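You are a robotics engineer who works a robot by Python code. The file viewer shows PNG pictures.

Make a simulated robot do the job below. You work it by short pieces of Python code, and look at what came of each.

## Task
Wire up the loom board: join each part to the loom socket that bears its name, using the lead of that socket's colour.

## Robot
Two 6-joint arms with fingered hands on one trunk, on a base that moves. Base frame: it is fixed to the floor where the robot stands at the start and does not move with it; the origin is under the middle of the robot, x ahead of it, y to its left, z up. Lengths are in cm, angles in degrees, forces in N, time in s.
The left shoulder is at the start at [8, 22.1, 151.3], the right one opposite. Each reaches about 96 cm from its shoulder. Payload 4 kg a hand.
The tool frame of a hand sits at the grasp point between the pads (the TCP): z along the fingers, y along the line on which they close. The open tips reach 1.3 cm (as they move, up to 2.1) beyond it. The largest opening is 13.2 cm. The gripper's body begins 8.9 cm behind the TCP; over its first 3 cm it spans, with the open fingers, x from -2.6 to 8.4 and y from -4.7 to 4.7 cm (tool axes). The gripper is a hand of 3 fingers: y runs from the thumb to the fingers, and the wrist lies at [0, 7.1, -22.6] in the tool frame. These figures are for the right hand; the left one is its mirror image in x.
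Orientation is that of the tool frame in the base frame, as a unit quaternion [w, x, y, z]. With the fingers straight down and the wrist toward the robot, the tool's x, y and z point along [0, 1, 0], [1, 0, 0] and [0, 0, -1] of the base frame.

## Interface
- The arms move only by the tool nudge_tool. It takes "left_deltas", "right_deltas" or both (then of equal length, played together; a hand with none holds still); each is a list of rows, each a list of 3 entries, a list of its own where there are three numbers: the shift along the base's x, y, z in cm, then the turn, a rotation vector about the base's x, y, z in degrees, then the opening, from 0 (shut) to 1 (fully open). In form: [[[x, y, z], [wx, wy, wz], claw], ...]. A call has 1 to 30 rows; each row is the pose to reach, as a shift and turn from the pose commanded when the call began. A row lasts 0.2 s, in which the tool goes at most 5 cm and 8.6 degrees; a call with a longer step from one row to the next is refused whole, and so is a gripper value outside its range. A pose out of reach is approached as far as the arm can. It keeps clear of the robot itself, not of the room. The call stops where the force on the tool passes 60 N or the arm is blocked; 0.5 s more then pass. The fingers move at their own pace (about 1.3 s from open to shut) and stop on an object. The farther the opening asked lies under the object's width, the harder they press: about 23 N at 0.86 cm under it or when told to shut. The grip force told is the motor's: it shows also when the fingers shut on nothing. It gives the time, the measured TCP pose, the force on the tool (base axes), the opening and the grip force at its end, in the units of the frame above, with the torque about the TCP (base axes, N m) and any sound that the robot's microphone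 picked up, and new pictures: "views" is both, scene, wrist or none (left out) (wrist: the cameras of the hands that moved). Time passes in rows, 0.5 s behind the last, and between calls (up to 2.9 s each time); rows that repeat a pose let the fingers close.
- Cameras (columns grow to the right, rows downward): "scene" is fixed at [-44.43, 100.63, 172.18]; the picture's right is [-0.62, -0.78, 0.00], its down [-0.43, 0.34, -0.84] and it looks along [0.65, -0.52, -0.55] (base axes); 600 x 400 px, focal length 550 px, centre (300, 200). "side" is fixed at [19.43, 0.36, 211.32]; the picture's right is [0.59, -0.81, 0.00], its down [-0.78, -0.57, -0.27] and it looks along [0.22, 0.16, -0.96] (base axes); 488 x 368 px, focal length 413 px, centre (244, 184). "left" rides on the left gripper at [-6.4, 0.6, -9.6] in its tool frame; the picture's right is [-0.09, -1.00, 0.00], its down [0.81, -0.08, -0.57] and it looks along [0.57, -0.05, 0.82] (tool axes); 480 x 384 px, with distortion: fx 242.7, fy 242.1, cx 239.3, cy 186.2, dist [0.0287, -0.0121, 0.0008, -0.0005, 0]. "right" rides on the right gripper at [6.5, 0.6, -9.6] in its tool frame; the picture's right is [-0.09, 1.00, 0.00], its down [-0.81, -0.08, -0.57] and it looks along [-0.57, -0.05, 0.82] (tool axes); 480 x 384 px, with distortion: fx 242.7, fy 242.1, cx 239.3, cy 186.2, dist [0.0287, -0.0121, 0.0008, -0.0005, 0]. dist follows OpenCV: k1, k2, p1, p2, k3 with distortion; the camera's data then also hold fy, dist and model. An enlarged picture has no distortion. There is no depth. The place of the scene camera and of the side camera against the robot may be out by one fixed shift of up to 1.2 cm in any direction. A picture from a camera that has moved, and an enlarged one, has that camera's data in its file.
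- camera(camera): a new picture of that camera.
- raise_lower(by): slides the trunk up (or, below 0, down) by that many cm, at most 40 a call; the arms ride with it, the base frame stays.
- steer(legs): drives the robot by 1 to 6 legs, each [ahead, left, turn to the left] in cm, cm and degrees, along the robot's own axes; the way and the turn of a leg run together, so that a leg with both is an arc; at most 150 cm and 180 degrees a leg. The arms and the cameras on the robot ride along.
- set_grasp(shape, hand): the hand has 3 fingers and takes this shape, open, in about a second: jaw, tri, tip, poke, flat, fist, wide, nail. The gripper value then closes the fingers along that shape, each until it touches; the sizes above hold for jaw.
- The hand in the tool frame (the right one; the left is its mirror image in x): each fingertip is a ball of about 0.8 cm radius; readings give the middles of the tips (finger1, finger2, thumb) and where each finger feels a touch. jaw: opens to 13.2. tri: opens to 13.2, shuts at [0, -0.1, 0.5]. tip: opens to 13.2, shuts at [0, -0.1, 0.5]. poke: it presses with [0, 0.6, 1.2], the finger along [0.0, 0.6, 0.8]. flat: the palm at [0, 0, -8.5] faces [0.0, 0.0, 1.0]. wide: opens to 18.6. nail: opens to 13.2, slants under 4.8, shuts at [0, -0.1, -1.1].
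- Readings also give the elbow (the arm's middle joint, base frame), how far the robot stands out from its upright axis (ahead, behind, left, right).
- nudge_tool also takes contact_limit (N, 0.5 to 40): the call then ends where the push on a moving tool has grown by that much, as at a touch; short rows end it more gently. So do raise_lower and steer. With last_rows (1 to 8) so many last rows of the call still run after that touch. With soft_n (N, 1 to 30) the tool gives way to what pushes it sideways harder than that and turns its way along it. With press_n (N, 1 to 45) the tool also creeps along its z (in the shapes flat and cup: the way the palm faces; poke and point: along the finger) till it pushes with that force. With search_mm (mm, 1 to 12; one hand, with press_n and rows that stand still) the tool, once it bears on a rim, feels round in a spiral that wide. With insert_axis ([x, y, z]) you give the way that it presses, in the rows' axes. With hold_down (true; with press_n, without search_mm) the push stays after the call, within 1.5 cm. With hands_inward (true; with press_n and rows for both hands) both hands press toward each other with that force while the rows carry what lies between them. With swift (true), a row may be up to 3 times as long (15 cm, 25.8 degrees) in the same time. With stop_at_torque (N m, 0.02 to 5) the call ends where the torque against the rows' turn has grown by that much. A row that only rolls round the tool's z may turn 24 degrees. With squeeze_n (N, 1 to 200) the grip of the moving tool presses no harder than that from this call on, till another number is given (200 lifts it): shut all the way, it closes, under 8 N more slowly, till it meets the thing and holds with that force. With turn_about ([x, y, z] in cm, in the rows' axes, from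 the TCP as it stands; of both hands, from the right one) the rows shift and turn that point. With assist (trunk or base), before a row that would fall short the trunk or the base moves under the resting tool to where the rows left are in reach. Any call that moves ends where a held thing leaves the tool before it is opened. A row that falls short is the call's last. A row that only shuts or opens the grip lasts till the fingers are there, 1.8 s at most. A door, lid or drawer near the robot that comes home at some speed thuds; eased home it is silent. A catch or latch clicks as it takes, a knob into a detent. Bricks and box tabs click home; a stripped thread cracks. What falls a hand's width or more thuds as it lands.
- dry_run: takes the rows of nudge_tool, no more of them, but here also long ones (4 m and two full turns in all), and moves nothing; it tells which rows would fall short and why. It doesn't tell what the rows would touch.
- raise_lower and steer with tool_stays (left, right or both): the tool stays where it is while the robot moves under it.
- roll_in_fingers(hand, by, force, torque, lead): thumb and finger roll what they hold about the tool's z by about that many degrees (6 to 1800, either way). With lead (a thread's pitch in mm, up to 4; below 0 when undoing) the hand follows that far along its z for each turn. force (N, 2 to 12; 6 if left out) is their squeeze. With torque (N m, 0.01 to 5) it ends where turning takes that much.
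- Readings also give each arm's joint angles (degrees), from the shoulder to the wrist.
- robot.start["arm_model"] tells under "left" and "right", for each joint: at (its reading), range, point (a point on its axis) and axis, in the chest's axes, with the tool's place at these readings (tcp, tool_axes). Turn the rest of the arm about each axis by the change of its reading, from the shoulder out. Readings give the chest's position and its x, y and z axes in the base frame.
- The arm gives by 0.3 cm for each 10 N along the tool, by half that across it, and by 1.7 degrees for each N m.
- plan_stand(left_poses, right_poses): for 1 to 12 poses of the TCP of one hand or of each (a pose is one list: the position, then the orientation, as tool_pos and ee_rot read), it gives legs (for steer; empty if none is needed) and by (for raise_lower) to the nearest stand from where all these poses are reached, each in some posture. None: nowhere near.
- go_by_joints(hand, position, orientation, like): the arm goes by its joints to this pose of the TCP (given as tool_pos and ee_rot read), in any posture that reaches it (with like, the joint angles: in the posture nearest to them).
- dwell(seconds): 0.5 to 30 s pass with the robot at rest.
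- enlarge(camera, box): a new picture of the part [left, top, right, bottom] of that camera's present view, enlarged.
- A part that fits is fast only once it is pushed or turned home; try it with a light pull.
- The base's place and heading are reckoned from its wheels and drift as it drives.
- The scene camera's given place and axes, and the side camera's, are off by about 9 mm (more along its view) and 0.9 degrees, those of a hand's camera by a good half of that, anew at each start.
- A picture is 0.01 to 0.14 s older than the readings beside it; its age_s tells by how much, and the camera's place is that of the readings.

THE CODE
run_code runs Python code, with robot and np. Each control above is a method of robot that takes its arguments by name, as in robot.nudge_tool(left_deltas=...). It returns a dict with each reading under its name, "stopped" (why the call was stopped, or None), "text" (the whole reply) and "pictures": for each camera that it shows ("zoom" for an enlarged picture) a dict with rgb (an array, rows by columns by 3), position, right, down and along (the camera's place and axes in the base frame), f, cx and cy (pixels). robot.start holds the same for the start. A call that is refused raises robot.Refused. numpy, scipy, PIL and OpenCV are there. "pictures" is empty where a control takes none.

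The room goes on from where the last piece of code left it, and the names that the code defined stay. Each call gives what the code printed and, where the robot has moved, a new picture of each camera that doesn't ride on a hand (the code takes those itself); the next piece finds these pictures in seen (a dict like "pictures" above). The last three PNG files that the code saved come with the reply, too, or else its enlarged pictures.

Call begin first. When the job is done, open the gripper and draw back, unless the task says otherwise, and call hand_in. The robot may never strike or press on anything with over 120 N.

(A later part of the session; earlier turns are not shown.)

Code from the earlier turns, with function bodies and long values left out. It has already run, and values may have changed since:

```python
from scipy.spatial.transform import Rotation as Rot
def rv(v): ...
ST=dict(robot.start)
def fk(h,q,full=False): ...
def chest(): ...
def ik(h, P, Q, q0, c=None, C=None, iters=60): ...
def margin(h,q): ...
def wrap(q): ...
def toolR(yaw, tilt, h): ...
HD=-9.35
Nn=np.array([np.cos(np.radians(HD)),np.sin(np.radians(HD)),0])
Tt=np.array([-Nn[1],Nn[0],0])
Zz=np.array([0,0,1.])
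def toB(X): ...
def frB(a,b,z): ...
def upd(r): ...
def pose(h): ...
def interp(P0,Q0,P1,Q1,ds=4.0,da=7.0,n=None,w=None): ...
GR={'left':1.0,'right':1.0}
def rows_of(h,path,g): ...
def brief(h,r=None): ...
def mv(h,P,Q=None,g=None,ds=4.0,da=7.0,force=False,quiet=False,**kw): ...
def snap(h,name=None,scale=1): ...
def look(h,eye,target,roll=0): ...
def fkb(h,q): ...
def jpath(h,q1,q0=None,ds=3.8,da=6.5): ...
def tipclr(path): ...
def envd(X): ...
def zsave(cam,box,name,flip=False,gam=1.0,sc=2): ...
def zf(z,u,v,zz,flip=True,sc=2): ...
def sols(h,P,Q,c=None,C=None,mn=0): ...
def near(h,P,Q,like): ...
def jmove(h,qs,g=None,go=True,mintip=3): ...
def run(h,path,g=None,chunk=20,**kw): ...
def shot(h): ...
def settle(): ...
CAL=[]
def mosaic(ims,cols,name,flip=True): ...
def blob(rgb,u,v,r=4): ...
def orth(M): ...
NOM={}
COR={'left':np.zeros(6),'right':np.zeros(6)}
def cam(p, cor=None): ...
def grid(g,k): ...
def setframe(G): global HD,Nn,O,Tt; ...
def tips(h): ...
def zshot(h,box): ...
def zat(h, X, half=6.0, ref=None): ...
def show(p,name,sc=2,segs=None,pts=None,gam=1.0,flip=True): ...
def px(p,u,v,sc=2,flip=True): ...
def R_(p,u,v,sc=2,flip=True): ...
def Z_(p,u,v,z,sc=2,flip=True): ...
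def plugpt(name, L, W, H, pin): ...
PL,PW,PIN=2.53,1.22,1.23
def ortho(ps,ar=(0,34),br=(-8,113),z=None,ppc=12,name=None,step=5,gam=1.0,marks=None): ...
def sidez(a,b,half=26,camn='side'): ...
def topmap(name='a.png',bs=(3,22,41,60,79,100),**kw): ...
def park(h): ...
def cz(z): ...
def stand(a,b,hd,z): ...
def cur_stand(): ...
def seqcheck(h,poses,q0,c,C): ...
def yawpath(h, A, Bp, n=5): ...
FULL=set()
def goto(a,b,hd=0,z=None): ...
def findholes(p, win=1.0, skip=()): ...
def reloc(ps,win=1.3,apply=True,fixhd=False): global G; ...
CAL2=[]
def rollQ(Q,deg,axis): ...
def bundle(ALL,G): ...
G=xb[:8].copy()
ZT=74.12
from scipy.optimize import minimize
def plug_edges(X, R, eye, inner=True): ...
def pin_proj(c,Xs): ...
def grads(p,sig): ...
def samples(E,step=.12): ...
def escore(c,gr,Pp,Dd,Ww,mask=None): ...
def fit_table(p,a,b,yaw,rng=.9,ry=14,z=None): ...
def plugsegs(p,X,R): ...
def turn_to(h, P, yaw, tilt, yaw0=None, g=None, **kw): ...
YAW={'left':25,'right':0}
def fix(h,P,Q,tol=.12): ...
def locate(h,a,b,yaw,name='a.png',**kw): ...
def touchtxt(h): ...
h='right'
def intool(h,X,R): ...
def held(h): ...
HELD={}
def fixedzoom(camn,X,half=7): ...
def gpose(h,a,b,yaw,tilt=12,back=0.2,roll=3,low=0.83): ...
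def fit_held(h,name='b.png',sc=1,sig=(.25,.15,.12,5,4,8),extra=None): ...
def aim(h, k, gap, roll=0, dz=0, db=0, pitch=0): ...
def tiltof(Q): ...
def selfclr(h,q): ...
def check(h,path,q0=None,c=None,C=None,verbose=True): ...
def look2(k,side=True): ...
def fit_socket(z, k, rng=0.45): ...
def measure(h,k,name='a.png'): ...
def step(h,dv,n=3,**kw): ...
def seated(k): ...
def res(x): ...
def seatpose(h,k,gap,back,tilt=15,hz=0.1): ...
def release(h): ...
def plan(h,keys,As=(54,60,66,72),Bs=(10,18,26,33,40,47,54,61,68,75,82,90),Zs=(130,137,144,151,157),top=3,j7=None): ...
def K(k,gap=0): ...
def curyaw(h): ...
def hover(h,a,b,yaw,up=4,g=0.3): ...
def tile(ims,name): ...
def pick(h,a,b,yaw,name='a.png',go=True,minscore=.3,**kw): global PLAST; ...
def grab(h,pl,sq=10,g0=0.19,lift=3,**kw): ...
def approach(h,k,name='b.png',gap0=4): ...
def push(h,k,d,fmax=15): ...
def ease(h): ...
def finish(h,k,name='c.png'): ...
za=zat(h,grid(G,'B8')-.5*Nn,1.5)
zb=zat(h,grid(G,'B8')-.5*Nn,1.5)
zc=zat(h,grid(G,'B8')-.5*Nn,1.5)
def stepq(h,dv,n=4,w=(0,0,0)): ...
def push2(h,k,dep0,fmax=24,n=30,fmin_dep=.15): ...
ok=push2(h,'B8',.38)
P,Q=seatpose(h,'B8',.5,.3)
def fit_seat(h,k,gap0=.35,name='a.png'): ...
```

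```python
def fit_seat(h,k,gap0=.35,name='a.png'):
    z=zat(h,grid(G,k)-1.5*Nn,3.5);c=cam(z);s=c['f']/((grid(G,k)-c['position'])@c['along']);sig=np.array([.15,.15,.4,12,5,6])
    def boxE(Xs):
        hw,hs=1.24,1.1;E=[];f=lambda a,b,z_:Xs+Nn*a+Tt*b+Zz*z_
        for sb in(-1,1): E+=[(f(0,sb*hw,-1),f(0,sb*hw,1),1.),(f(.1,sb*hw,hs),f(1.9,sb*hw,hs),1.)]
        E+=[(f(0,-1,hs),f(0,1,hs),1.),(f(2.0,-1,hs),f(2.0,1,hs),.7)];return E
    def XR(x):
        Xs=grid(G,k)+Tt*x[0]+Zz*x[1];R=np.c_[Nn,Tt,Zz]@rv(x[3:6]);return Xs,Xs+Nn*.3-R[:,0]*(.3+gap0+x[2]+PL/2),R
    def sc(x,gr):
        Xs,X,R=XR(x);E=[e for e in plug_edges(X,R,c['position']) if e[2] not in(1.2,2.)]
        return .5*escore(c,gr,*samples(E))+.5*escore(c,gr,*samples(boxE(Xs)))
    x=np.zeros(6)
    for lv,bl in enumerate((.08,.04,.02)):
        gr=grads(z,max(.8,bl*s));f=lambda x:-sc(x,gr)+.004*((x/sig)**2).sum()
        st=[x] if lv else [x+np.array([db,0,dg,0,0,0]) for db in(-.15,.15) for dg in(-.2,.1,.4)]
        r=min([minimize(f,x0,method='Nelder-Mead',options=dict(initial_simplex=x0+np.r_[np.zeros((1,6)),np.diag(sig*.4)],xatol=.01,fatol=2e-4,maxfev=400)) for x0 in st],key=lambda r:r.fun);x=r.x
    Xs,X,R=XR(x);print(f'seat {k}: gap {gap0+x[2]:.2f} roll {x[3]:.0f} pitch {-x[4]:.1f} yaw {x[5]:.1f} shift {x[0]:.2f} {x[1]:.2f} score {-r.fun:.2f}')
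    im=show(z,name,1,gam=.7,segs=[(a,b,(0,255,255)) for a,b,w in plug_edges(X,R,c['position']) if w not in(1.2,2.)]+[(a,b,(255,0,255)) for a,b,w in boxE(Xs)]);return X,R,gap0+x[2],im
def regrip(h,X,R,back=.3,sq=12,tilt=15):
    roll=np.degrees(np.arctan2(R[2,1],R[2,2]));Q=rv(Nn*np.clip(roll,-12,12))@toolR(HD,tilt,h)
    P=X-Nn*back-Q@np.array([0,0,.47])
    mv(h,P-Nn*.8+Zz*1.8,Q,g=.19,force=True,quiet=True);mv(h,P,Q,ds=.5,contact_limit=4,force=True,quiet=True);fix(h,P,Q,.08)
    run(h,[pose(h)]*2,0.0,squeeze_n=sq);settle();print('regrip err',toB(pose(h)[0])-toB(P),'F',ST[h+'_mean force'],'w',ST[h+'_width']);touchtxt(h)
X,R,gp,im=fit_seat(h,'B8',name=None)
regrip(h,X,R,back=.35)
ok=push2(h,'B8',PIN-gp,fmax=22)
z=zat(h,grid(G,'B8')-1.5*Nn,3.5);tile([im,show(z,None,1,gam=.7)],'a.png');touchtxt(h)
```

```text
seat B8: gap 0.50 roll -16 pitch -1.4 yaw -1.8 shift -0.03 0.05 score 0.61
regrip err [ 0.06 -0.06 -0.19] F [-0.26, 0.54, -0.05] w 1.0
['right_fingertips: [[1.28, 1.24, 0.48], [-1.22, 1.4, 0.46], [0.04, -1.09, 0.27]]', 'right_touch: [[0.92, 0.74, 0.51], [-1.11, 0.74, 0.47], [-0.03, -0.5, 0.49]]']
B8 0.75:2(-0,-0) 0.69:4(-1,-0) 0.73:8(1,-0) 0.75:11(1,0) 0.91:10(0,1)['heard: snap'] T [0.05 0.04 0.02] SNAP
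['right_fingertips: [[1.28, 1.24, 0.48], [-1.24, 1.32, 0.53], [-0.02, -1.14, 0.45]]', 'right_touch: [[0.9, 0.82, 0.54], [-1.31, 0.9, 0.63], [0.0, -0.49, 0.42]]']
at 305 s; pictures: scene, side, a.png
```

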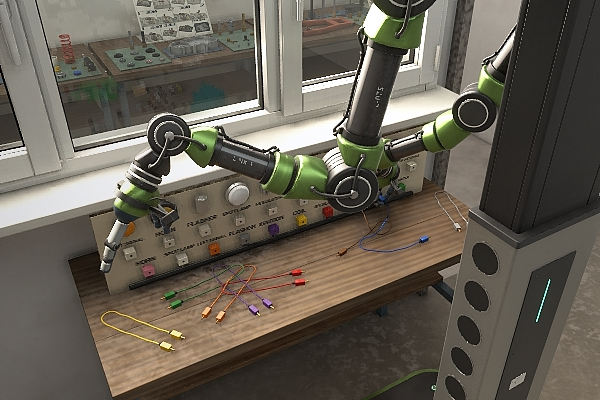

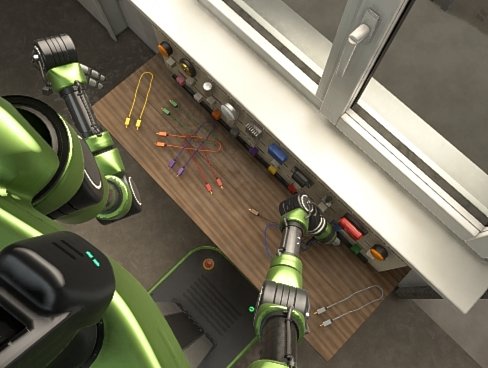

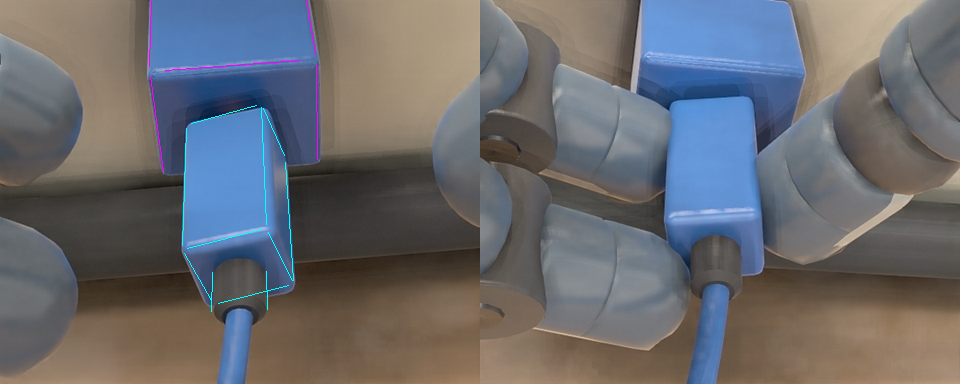

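```python
def extra(h,fmax=14.5,n=4):
    P0=pose(h)[0];log=[]
    for i in range(n):
        F,s=stepq(h,Nn*.14);log.append(f'{(pose(h)[0]-P0)@Nn:.2f}:{-F@Nn:.0f}'+(str(s) if s else ''))
        if -F@Nn>fmax:break
    print('extra',' '.join(log))
def letgo(h):
    ease(h);run(h,[pose(h)]*2,0.19);P,Q=pose(h)
    mv(h,P-Nn*1.2+Zz*2,ds=.6,contact_limit=5,force=True,quiet=True)
def inspect(h,k,name='c.png'):
    P,Q=seatpose(h,k,.4,.3);mv(h,P-Nn*2+Zz*2.5,Q,g=.3,force=True,quiet=True);settle();return fit_seat(h,k,name=name)
def away(h):
    P,Q=pose(h);mv(h,P-Nn*5+Zz*5,quiet=True,force=True)
extra(h);letgo(h);X,R,gp,im=inspect(h,'B8');FULL.add('B8');away(h)
YAW[h]=curyaw(h);turn_to(h,frB(16,-2,97),0,12,g=.3)
topmap(bs=(3,22,41),br=(-8,55),ppc=14)
```

```text
extra 0.02:12 0.02:14 0.03:16
seat B8: gap 0.16 roll -16 pitch -0.2 yaw -2.1 shift 0.00 0.12 score 0.62
at 317 s; pictures: scene, side, c.png, a.png
```

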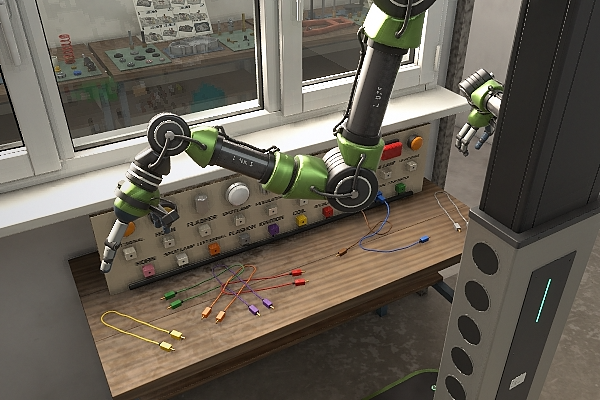

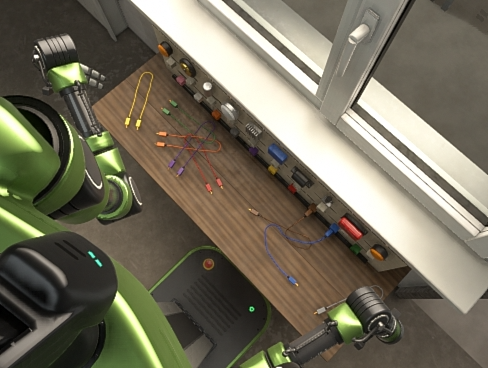

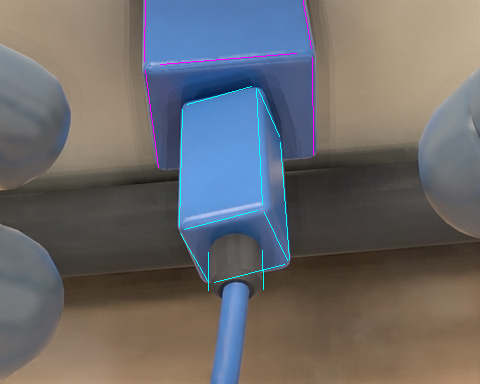

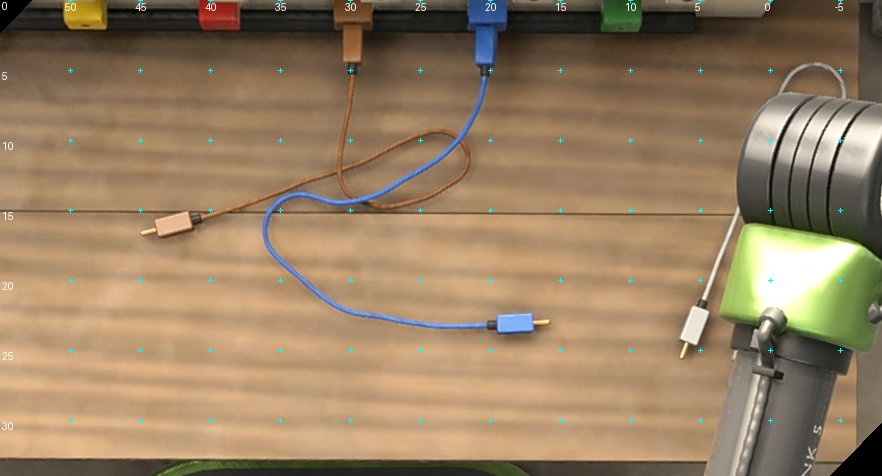

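```python
mv('right',frB(30,-2,100),quiet=True,force=True)
goto(58,58,0,147)
brief('left');YAW['left']=curyaw('left')
turn_to('left',frB(20,90,92),0,12,g=1);turn_to('left',frB(14,74,85),0,0,armclr=-2);settle()
s1=shot('left');reloc([s1],apply=False)
z=zat('left',frB(11,74,ZT),8.5,s1);show(z,'a.png',2,gam=.8)
```

```text
!! right hand out of reach, approached as far as the arm can: row 2 (row 2: the arm would meet the robot's body; short by 1.8 cm and 0.0 degrees)
stand [ 57.7  58.3   0.  156. ]
left P [ 41.05  98.96 108.46] B [ 33.25 125.09 108.46] F [0.5, 0.3, 1.1] w 13.18 gf 0.1 stop None
reloc [ 0.03 -0.14 -0.12 -0.15] {'B1': 0.2, 'B2': 0.1, 'B3': 0.2, 'T2': 0.2, 'T3': 0.3}
at 328 s; pictures: scene, side, a.png
```

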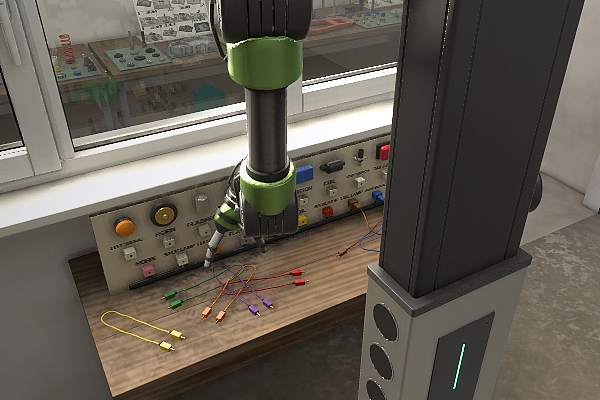

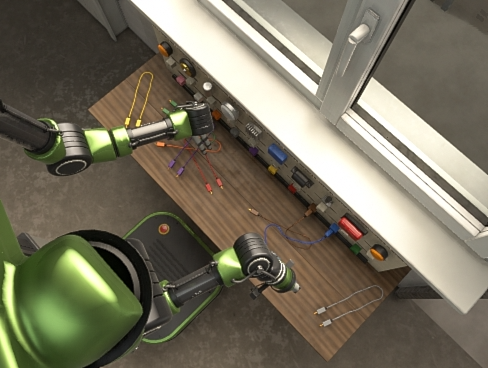

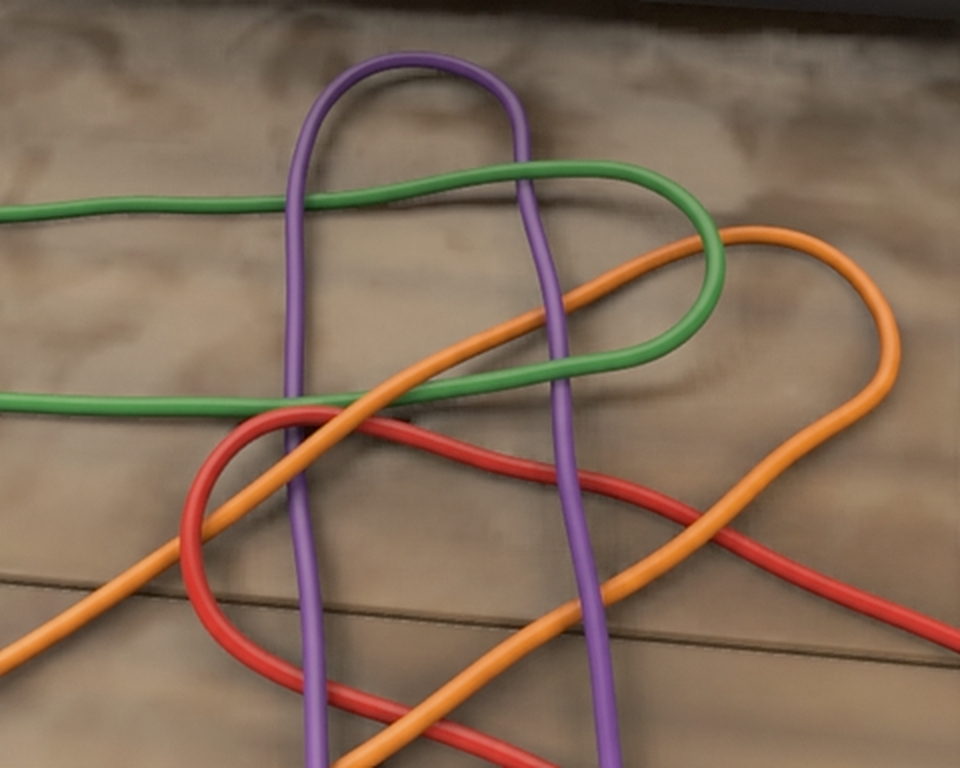

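```python
print(ST['right_joint angles'],ST['left_joint angles'],ST['trunk travel left (down, up)'])
PARK=[65,12,0,100,-25,-75,-100]
def park(h):
    jmove(h,[PARK]);YAW[h]=0;YAW[h]=curyaw(h)
mv('left',frB(20,80,96),toolR(HD,12,'left'),g=.3,quiet=True,force=True);park('left')
o=plan('right',[(12.3,91.3,75.6,96,12),(16,86,95,96,12)],As=(62,66,72),Bs=(68,75,82,90,98,106))
```

```text
[17.9, -27.2, 0.0, 122.2, -36.1, -74.2, -99.1] [-20.9, 2.7, 0.0, 74.6, -37.3, -93.0, -66.1] [-81.1, 2.9]
tip clr 6.7 n 22
left P [ 48.6  105.25 109.43] B [ 26.84 132.54 109.43] F [0.2, -0.6, 0.4] w 3.91 gf 0.0 stop None
[65.1, 11.5, 0.0, 101.0, -25.1, -75.4, -100.0]
right (20, (62, 75, 0, 130), [-43.0, 16.0, 0.0, 84.0, -17.0, -62.0, -136.0], [-41.0, 18.0, 0.0, 117.0, -14.0, -95.0, -147.0])
right (26, (62, 75, 0, 137), [-43.0, 17.0, 0.0, 72.0, -19.0, -51.0, -132.0], [-41.0, 12.0, 0.0, 111.0, -14.0, -84.0, -144.0])
right (31, (62, 75, 0, 144), [-43.0, 20.0, 0.0, 55.0, -24.0, -39.0, -125.0], [-41.0, 8.0, 0.0, 104.0, -14.0, -73.0, -141.0])
at 336 s; pictures: scene, side
```

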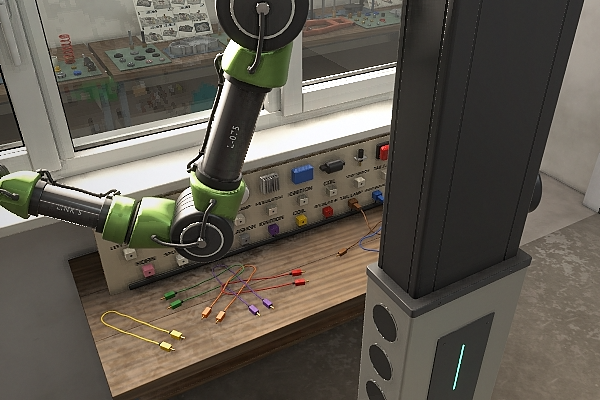

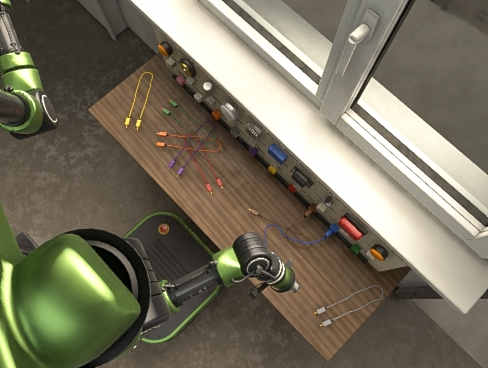

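```python
def goto(a,b,hd=0,z=None):
    c,C=chest();x,y,th=ST['robot x, y, heading'];T=frB(a,b,0);d=rv([0,0,th]).T@(T-np.array([x,y,0]));dt=(HD+hd-th+180)%360-180
    legs=[]
    if np.hypot(d[0],d[1])>.8: legs.append([float(d[0]),float(d[1]),0])
    if abs(dt)>1.5: legs.append([0,0,float(dt)])
    if legs:
        r=upd(robot.steer(legs=legs))
        if r['stopped']:print('STOP',r['stopped'])
    if z is not None and abs(z-chest()[0][2])>1:
        r=upd(robot.raise_lower(by=float(z-chest()[0][2])))
        if r['stopped']:print('STOP',r['stopped'])
    print('stand',np.round(cur_stand(),1))
jmove('right',[[15,-8,0,105,-36,-74,-99]],.3)
goto(62,76,0,146)
YAW['right']=-15;YAW['right']=curyaw('right');print(YAW)
turn_to('right',frB(17,68,86),15,25,g=1);settle();s1=shot('right');reloc([s1])
turn_to('right',frB(17,82,83),70,12,g=.3)
pick('right',12.3,91.3,96,go=False)
```

```text
tip clr 7.0 n 4
right P [44.53 -7.45 97.32] B [12.32 20.7  97.32] F [-0.4, 0.3, -0.4] w 3.88 gf 0.1 stop None
[15.3, -8.4, 0.0, 105.9, -35.8, -74.0, -99.6]
stand [ 61.5  75.8   0.  146.1]
{'left': np.float64(47.49722724456012), 'right': np.float64(2.344583103335059)}
reloc [ 0.11 -0.05 -0.31  0.04] {'B1': 0.2, 'B2': 0.0, 'B3': 0.1, 'T2': 0.2, 'T3': 0.3}
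plug a 12.70 b 90.75 yaw 98.1 score 0.73
at 350 s; pictures: scene, side, a.png
```

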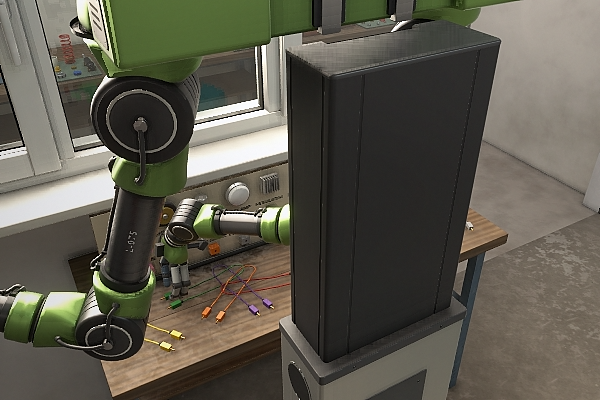

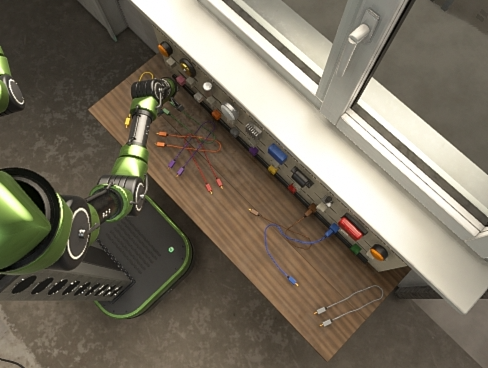

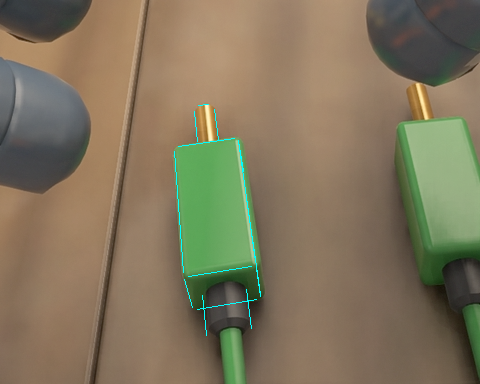

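```python
def grab(h,pl,sq=11,g0=0.19,lift=2.5,back=.12,**kw):
    P,Q=gpose(h,*pl,back=back,**kw)
    mv(h,P+[0,0,1.8],Q,g=g0,quiet=True,force=True);fix(h,P+[0,0,1.8],Q,.15)
    mv(h,P+[0,0,.45],Q,ds=.45,contact_limit=5,force=True,quiet=True);settle()
    run(h,[((pose(h)[0]+P)/2,Q),(P,Q),(P,Q)]);print('tips over table',tips(h)[:,2]-ZT,'err',pose(h)[0]-P,'F',ST[h+'_force'])
    run(h,[pose(h)]*2,0.0,squeeze_n=sq);settle();print('F',ST[h+'_mean force'],'w',ST[h+'_width'])
    HELD[h]=intool(h,frB(pl[0],pl[1],ZT+PW/2),rv([0,0,HD+pl[2]]))
    if lift:
        P,Q=pose(h);mv(h,P+[0,0,lift],ds=.6,quiet=True,force=True);settle();print('w',ST[h+'_width'],'gf',ST[h+'_gripper_force']);touchtxt(h)
grab(h,PLAST);YAW[h]=PLAST[2];i0=fit_held(h,None)
def sv(a,b,z=78,half=24): return show(fixedzoom('scene',frB(a,b,z),half),None,1,flip=False)
ims=[]
for a,b,z in[(15,95,83),(17,99,90)]:
    turn_to(h,frB(a,b,z),96,12,ds=1.5,contact_limit=4);ims.append(sv(14,84))
tile(ims,'b.png');tile([i0],'a.png')
```

```text
tips over table [0.94 1.44 1.06] err [ 0.13 -0.1   0.07] F [0.4, 0.6, 2.4]
F [-1.47, -0.22, 3.59] w 0.87
w 0.9 gf 7.7
['right_fingertips: [[1.2, 1.2, 0.47], [-1.16, 1.02, 0.48], [-0.01, -1.4, 0.22]]', 'right_touch: [[0.68, 0.87, 0.62], [-1.0, 0.38, 0.66], [-0.14, -0.68, 0.48]]']
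held fit [-0.21 -0.34 -0.05  0.36  4.29 -1.05] score 0.30 in tool [-0.03 -0.14  0.91] axis [-0.96 -0.02  0.28]
at 365 s; pictures: scene, side, b.png, a.png
```

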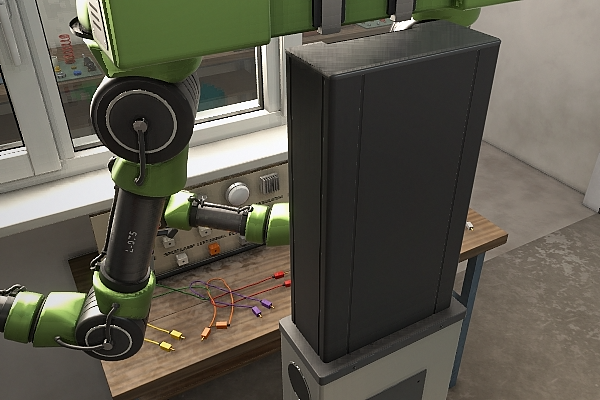

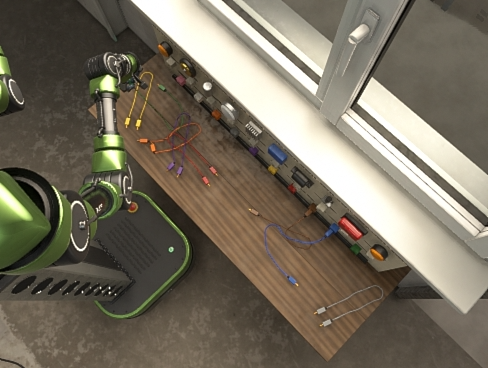

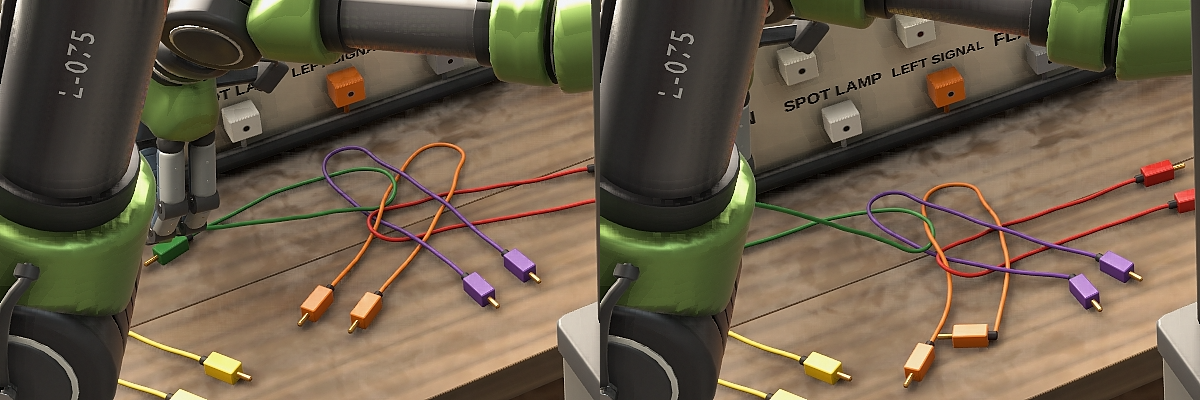

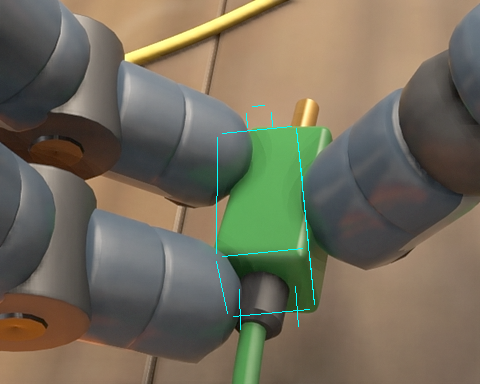

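```python
topmap(bs=(60,79,100),br=(50,113),ppc=16);touchtxt(h);print(ST['right_force'])
zs=fixedzoom('scene',frB(14,82,77),13);show(zs,'b.png',2,flip=False)
```

```text
['right_fingertips: [[1.19, 0.72, 0.37], [-1.27, 0.73, 0.49], [0.02, -0.98, 0.28]]', 'right_touch: [[0.94, 0.38, 0.99], [-0.71, 0.5, 1.43], [-0.21, -0.56, 0.68]]']
[-0.4, -0.1, -1.8]
at 365 s; pictures: a.png, b.png
```

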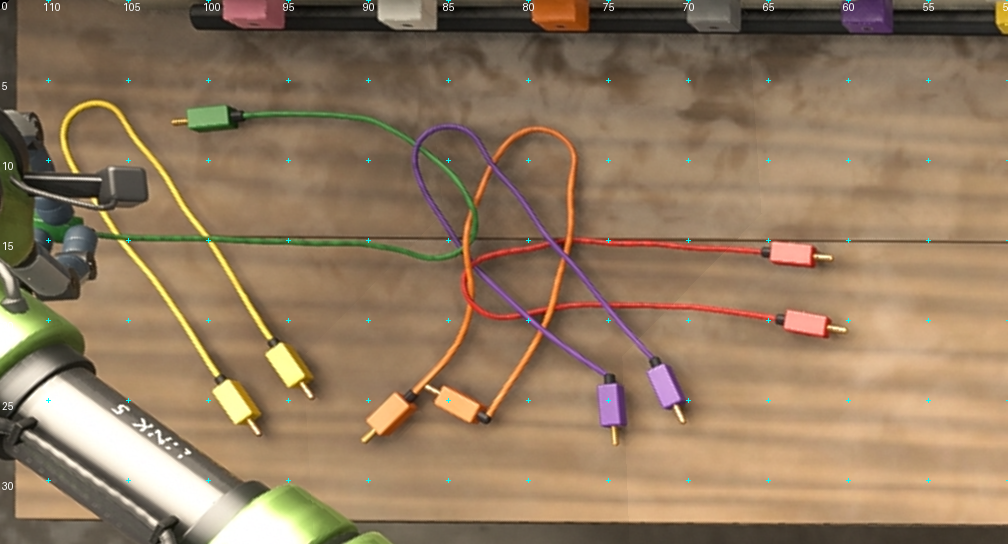

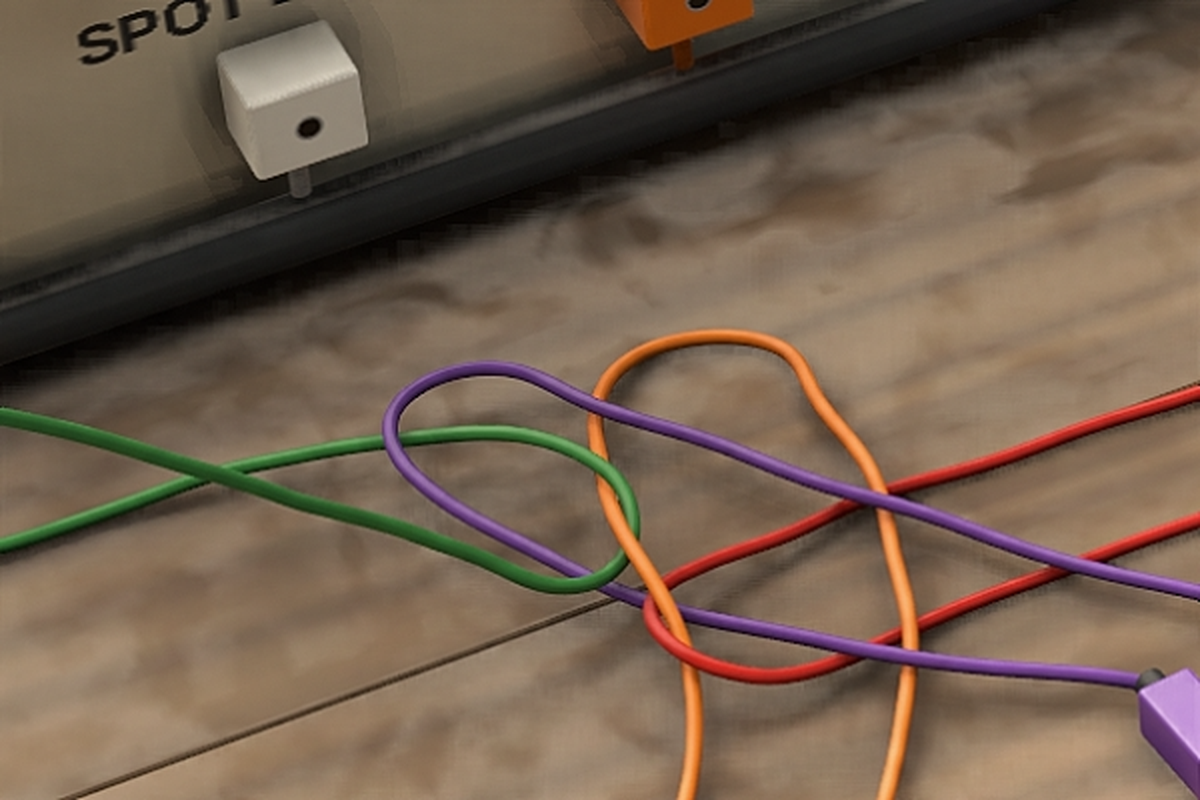

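```python
turn_to(h,frB(17,95.5,80),96,12,ds=2.5);turn_to(h,frB(16.5,94,77.3),96,12,ds=1)
P,Q=pose(h);mv(h,[P[0],P[1],75.8],ds=.4,contact_limit=3.5,force=True,quiet=True);brief(h);touchtxt(h)
run(h,[pose(h)]*2,0.2);P,Q=pose(h);mv(h,P+[0,0,4],ds=1,g=.3,force=True,quiet=True);settle()
s1=shot(h);show(s1,'b.png',1,gam=.75)
turn_to(h,frB(22,103,92),96,12)
topmap(bs=(60,79,100),br=(50,113),ppc=16)
```

```text
STOPPED stopped in row 3 (right hand): the force on the tool changed by as much as was asked; the commanded pose now lies on the row's line, as far along as the tool got
right P [52.45 65.34 76.47] B [16.44 94.15 76.47] F [-0.6, 0.0, 1.6] w 0.44 gf 9.4 stop stopped in row 3 (right hand): the force on the tool changed by as much as was asked; the commanded pose now lies on the row's line, as far along as the tool got
['right_fingertips: [[1.19, 0.72, 0.37], [-1.27, 0.73, 0.49], [0.02, -0.98, 0.28]]', 'right_touch: [[1.12, 0.49, 1.03], [-0.76, 0.53, 1.27], [-0.11, -0.43, 0.71]]']
at 374 s; pictures: scene, side, b.png, a.png
```

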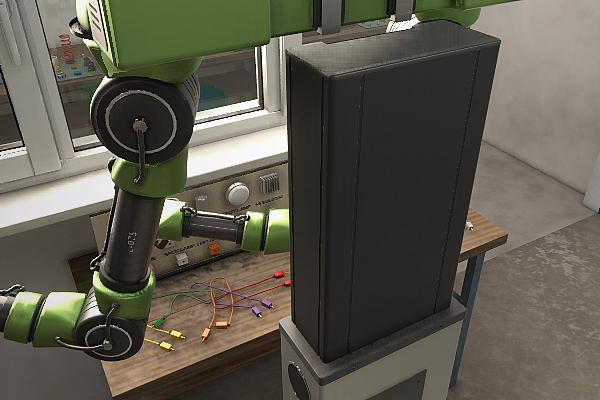

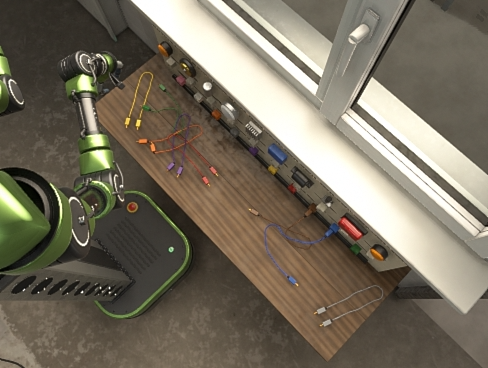

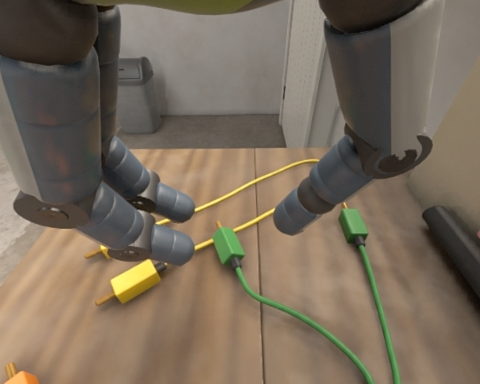

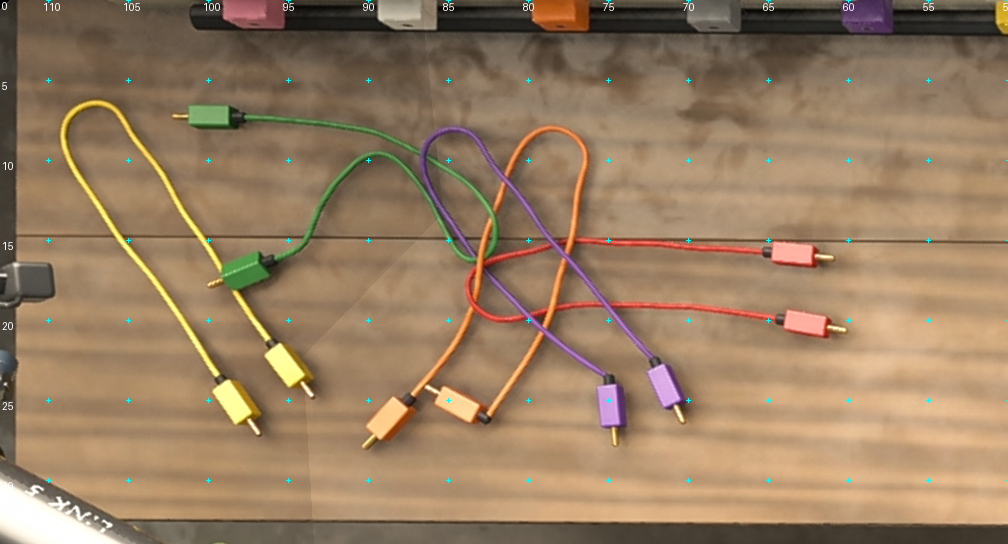

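```python
o=plan('right',[(22.7,94.3,75.6,-147,8),(22,98,84,-147,8),(22,98,84,-20,8)],As=(62,66,72),Bs=(90,98,106,114,122),Zs=(144,151,157))
```

```text
right (7, (62, 98, 0, 157), [-20.0, 24.0, 0.0, 22.0, 40.0, -70.0, 58.0], [-43.0, 14.0, 0.0, 56.0, -23.0, -104.0, -23.0])
right (5, (66, 90, 0, 151), [-28.0, 28.0, 0.0, 28.0, 41.0, -74.0, 70.0], [-47.0, 27.0, 0.0, 47.0, -22.0, -109.0, -21.0])
right (4, (62, 106, 0, 157), [-9.0, 16.0, 0.0, 35.0, 34.0, -79.0, 54.0], [-34.0, 5.0, 0.0, 68.0, -28.0, -103.0, -32.0])
at 374 s; pictures: none, as the robot has not moved
```

```python
def ikpos(h,P,q,c,C):
    q=np.array(q,float);Pc=C.T@(P-c)
    for it in range(40):
        p,R,pts,axs=fk(h,q,True);e=Pc-p
        if np.linalg.norm(e)<.02:break
        J=np.array([np.cross(axs[i],p-pts[i]) for i in(0,1,3)]).T;dq=np.degrees(J.T@np.linalg.solve(J@J.T+.5*np.eye(3),e));q[[0,1,3]]+=dq*min(1,15/np.abs(dq).max())
    return q,np.linalg.norm(e)
def wpath(h,P1,q1,via=(),bump6=0,ds=3.2):
    c,C=chest();q0=np.array(ST[h+'_joint angles'],float);q1=np.array(q1,float);pts=np.array([pose(h)[0],*via,P1]);s=np.r_[0,np.cumsum(np.linalg.norm(np.diff(pts,axis=0),axis=1)+3)];s/=s[-1]
    n=max(2,int(np.linalg.norm(np.diff(pts,axis=0),axis=1).sum()/ds)+1)
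    while True:
        q=q0.copy();path=[pose(h)];em=0
        for t in np.arange(1,n+1)/n:
            q[4:]=q0[4:]+(q1[4:]-q0[4:])*t;q[5]+=bump6*np.sin(np.pi*t);P=np.array([np.interp(t,s,pts[:,i]) for i in range(3)])
            q,e=ikpos(h,P,q,c,C);em=max(em,e);path.append(fkb(h,q))
        md=max(np.linalg.norm(a[0]-b[0]) for a,b in zip(path,path[1:]));ma=max(np.degrees(Rot.from_matrix(a[1]@b[1].T).magnitude()) for a,b in zip(path,path[1:]))
        if (md<4 and ma<7) or n>150:return path[1:],em
        n=int(n*1.2)+1
def fingclr(h,path):
    w=ST[h+'_width']/2+.8;L=np.array([[x,y,z] for x in(-2,2) for y,z in((w,.5),(-w,.5),(6.5,-3),(-6.5,-4),(5,-8),(-5,-8))])
    return min(envd(P+L@Q.T).min() for P,Q in path)
def wmove(h,P,Q,like,via=(),g=None,bump6=0,minf=2,**kw):
    q1,e=ik(h,P,Q,like);assert e<.2 and margin(h,q1).min()>1,('ik',q1,e)
    path,em=wpath(h,P,q1,via,bump6,kw.pop('ds',3.2));path[-1]=(P,Q);ck=check(h,path);fc=fingclr(h,path)
    if em>1 or ck['err']>.3 or ck['margin']<.5 or ck['arm']<-1 or ck['body']<.5 or fc<minf or ck['self']<-.5: raise RuntimeError(f'bad wpath {em:.1f} {fc:.1f} {ck}')
    r=run(h,path,g,**kw);YAW[h]=(-70-q1[6])/.9*(1 if h=='right' else -1);YAW[h]=curyaw(h);return r
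def like(h,yaw): s=1 if h=='right' else -1;return [-15,10,0,80,-20,-80,np.clip(-70-s*yaw*.9,-170,170)]
def gpose(h,a,b,yaw,tilt=8,back=0.0,roll=5,low=0.84):
    f=rv([0,0,HD+yaw])[:,0];s=1 if h=='right' else -1
    Q=rv(f*roll*s)@toolR(HD+yaw,tilt,h)
    P=frB(a,b,0)-back*f-Q@np.array([0,0,0.5]);P[2]=0
    P[2]=ZT+low-(Q@np.array([1.2*s,1.4,0.52]))[2]
    return P,Q
def hover(h,a,b,yaw,up=4,g=0.3,via=None,**kw):
    P,Q=gpose(h,a,b,yaw,**kw);P0=pose(h)[0];top=P+[0,0,up]
    wmove(h,top,Q,like(h,yaw),via=[top+[0,0,3]] if via is None else via,g=g);YAW[h]=yaw;fix(h,top,Q,.3);settle()
turn_to(h,frB(22,85,92),40,12)
goto(62,100,0,156)
wmove(h,frB(16,84,88),toolR(HD,30,h),like(h,0),g=1);settle();s1=shot(h);reloc([s1])
wmove(h,frB(22,95,88),toolR(HD-147,8,h),like(h,-147),g=.3,bump6=15)
hover(h,22.9,94.0,-147);PLAST=locate(h,22.9,94.0,-147,rng=1.2);print(ST['right_joint angles'])
```

```text
stand [ 61.4 100.8  -0.3 156. ]
reloc [-0.02  0.06  0.06  0.05] {'B0': 0.2, 'B1': 0.1, 'B2': 0.2, 'T1': 0.3, 'T2': 0.3}
plug a 23.04 b 94.03 yaw -142.2 score 0.79
[-19.8, 7.0, 0.0, 60.1, 32.3, -84.2, 71.3]
at 394 s; pictures: scene, side, a.png
```

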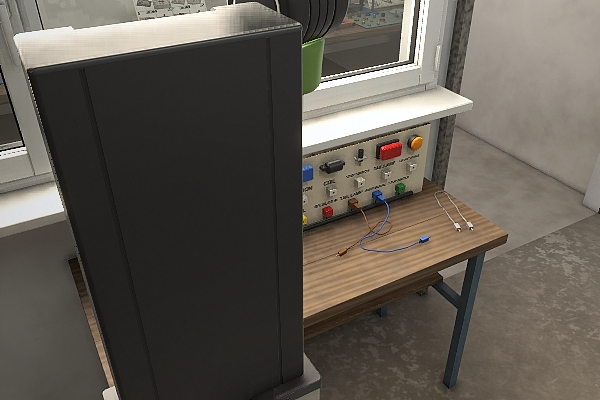

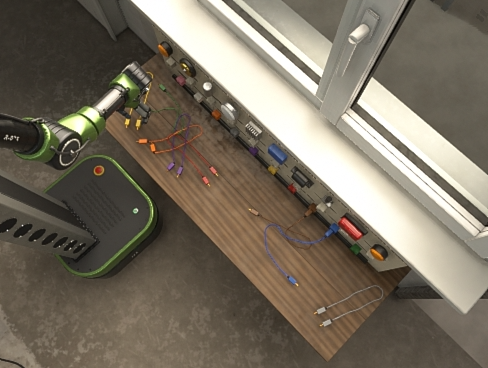

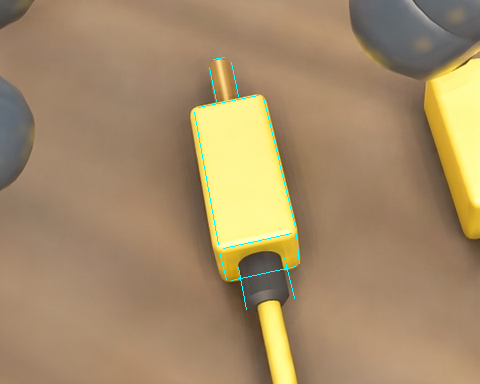

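```python
for hh in('left','right'):
    ps=[c for c in CAL+CAL2 if c['h']==hh]
    NOM[hh]=(np.mean([c['Q'].T@(np.array(c['position'])-c['P']) for c in ps],0),orth(np.mean([c['Q'].T@np.c_[c['right'],c['down'],c['along']] for c in ps],0)));print(NOM[hh][0])
def cam(p,cor=None):
    x=COR[p['h']] if cor is None else cor;t,Rn=NOM[p['h']]
    R=p['Q']@Rn;o=dict(p);o['position']=p['P']+p['Q']@t+R@x[:3];R=R@rv(x[3:]);o['right'],o['down'],o['along']=R.T
    return o
def grab(h,pl,sq=8,g0=0.17,lift=2.5,**kw):
    P,Q=gpose(h,*pl,**kw)
    mv(h,P+[0,0,1.8],Q,g=g0,quiet=True,force=True);fix(h,P+[0,0,1.8],Q,.2)
    mv(h,P+[0,0,.55],Q,ds=.45,contact_limit=5,force=True,quiet=True);settle()
    z=zat(h,frB(pl[0],pl[1],ZT+.6),3.5);pl=fit_table(z,*pl,rng=.35,ry=5);P,Q=gpose(h,*pl,**kw)
    run(h,[(P+[0,0,.3],Q),(P+[0,0,.12],Q),(P+[0,0,.08],Q),(P+[0,0,.08],Q)],.135)
    P1=pose(h)[0];stepq(h,[0,0,P[2]-P1[2]-.03])
    e=pose(h)[1].T@(pose(h)[0]-P);print('tips over table',tips(h)[:,2]-ZT,'err(tool)',e,'F',ST[h+'_force'])
    run(h,[pose(h)]*2,0.0,squeeze_n=sq);settle();print('F',ST[h+'_mean force'],'w',ST[h+'_width'])
    HELD[h]=intool(h,frB(pl[0],pl[1],ZT+PW/2),rv([0,0,HD+pl[2]]))
    if lift:
        P,Q=pose(h);mv(h,P+[0,0,lift],ds=.6,quiet=True,force=True);settle();print('w',ST[h+'_width'],'gf',ST[h+'_gripper_force']);touchtxt(h)
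def fit_held(h,name='b.png',sc=1,sig=(.25,.2,.12,8,4,9)):
    z=zat(h,held(h)[0]+.3*held(h)[1][:,0],3.5);c=cam(z);X0,R0=held(h);s=c['f']/((X0-c['position'])@c['along']);sig=np.array(sig)
    def XR(x): return X0+R0@x[:3],R0@rv(x[3:6])
    x=np.zeros(6)
    for lv,bl in enumerate((.09,.045,.022)):
        gr=grads(z,max(.8,bl*s))
        f=lambda x:-escore(c,gr,*samples(plug_edges(*XR(x),c['position'])))+.006*((x/sig)**2).sum()
        st=[x] if lv else [x+np.array([0,dy,0,0,0,dw]) for dy in(-.25,0,.25) for dw in(-14,-7,0,7,14)]
        r=min([minimize(f,x0,method='Nelder-Mead',options=dict(initial_simplex=x0+np.r_[np.zeros((1,6)),np.diag(sig*.4)],xatol=.01,fatol=2e-4,maxfev=300)) for x0 in st],key=lambda r:r.fun);x=r.x
    X,R=XR(x);HELD[h]=intool(h,X,R);print('held fit',x,'score %.2f'%-r.fun,'in tool',HELD[h][0],'axis',HELD[h][1][:,0])
    return show(z,name,sc,gam=.75,segs=plugsegs(z,X,R))
grab(h,PLAST);i0=fit_held(h,None);upd(robot.dwell(seconds=5));touchtxt(h);i1=fit_held(h,None);tile([i0,i1],'a.png')
```

```text
[-6.41  0.63 -9.74]
[ 6.38  0.6  -9.53]
plug a 23.08 b 94.04 yaw -142.7 score 0.81
tips over table [0.98 1.38 1.04] err(tool) [-0.02 -0.03 -0.16] F [-3.5, -0.2, 8.0]
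F [-1.57, 2.29, 6.02] w 0.8
w 0.8 gf 5.3
['right_fingertips: [[1.27, 1.2, 0.57], [-1.13, 1.22, 0.5], [0.12, -1.44, 0.32]]', 'right_touch: [[1.17, 0.69, 0.51], [-1.06, 0.58, 0.65], [-0.02, -0.69, 0.53]]']
held fit [ 0.1  -0.19 -0.06  3.32  2.21 -0.09] score 0.77 in tool [ 0.02 -0.14  0.93] axis [-0.99  0.    0.17]
['right_fingertips: [[1.18, 1.2, 0.52], [-1.13, 1.22, 0.5], [0.06, -1.53, 0.34]]', 'right_touch: [[1.08, 0.48, 0.45], [-1.22, 0.47, 0.45], [-0.03, -0.86, 0.5]]']
held fit [-0.06 -0.03  0.07  0.55  1.42  0.57] score 0.78 in tool [ 0.06 -0.17  0.84] axis [-0.98  0.01  0.19]
at 409 s; pictures: scene, side, a.png
```

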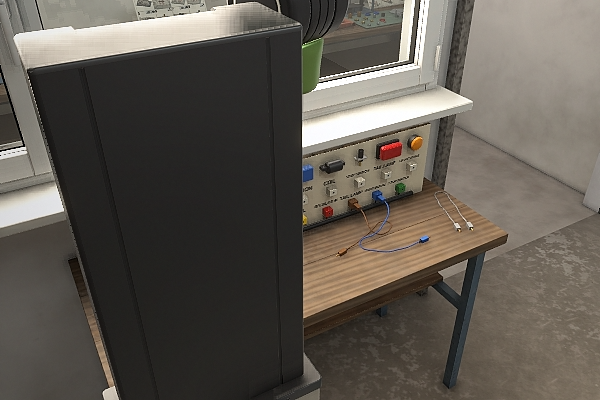

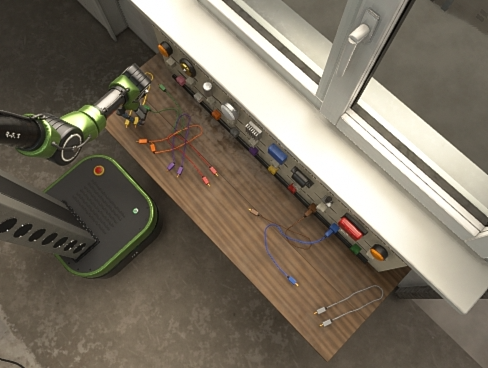

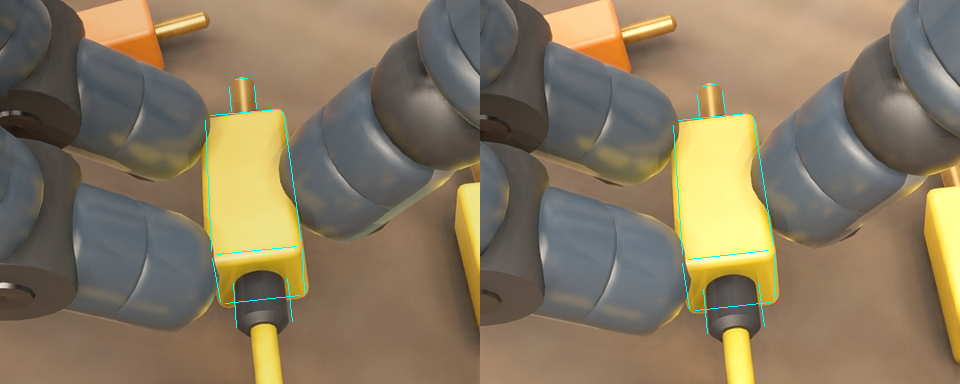

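```python
def besthang(h,P):
    out=[];s=1 if h=='right' else -1
    for yw in(-30,0,30,60):
        for tl in(20,35,50,65):
            Q=toolR(HD+s*yw,tl,h);q,e=ik(h,P,Q,like(h,s*yw));m=margin(h,q);m=min(m.min(),selfclr(h,q)*4+4,(-q[5]-10)*1.5) if e<.1 else -99
            out.append((round(m),s*yw,tl,q.round(0).tolist()))
    out.sort(reverse=True);print(out[:3]);return out[0]
P,Q=pose(h);mv(h,frB(24,98,84),Q,ds=1.5,force=True,quiet=True)
wmove(h,frB(23,100,93),toolR(HD+10,20,h),like(h,10),bump6=10,ds=1.5);i0=show(sidez(17,96,18),None,1,flip=False)
m,yw,tl,q=besthang(h,frB(22,101,119))
wmove(h,frB(22,101,119),toolR(HD+yw,tl,h),q,ds=2);settle();touchtxt(h)
tile([i0,show(sidez(17,100,26),None,1,flip=False)],'a.png')
```

```text
[(12, 30, 65, [-60.0, -25.0, 0.0, 135.0, -66.0, -81.0, -42.0]), (10, 60, 20, [-41.0, -2.0, 0.0, 137.0, -32.0, -101.0, -118.0]), (9, 60, 65, [-28.0, -31.0, 0.0, 138.0, -16.0, -38.0, -90.0])]
['right_fingertips: [[1.22, 1.2, 0.48], [-1.13, 1.22, 0.5], [-0.06, -1.45, 0.39]]', 'right_touch: [[1.16, 0.62, 0.44], [-1.12, 0.66, 0.59], [0.0, -0.74, 0.51]]']
at 423 s; pictures: scene, side, a.png
```

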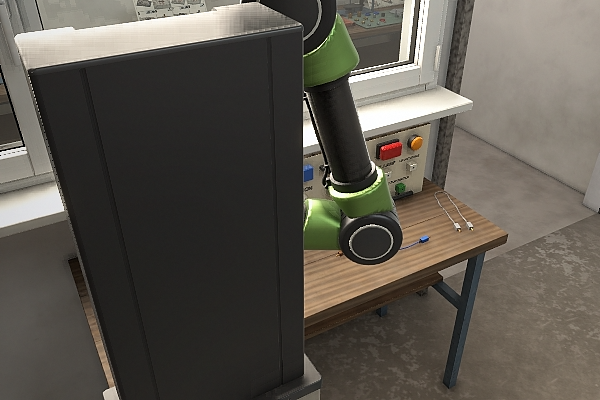

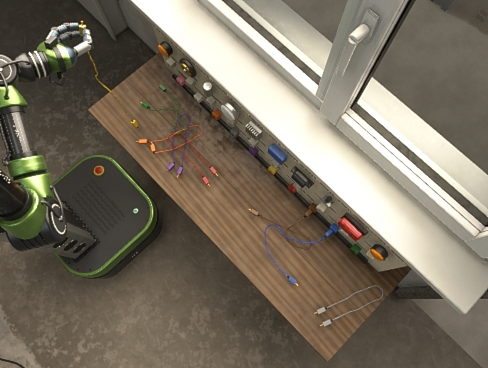

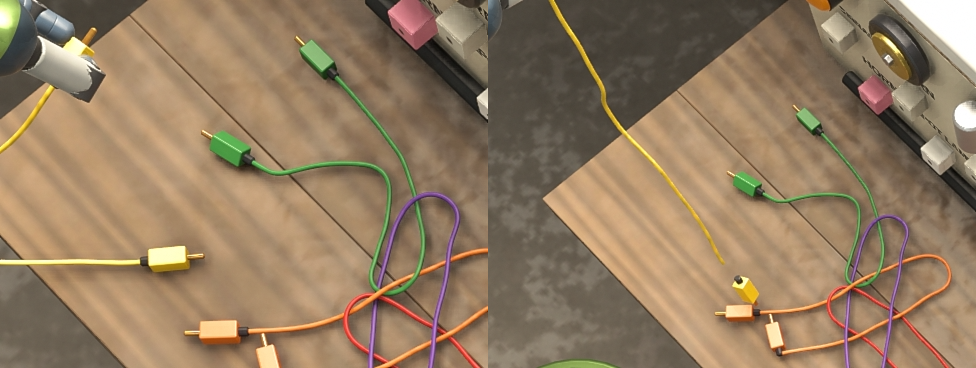

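```python
upd(robot.dwell(seconds=2));print(ST['right_mean force'])
tile([show(sidez(24,98,10),None,1,flip=False),show(sidez(24,108,30),None,1,flip=False)],'a.png')
```

```text
[0.03, -0.11, -0.11]
at 427 s; pictures: scene, side, a.png
```

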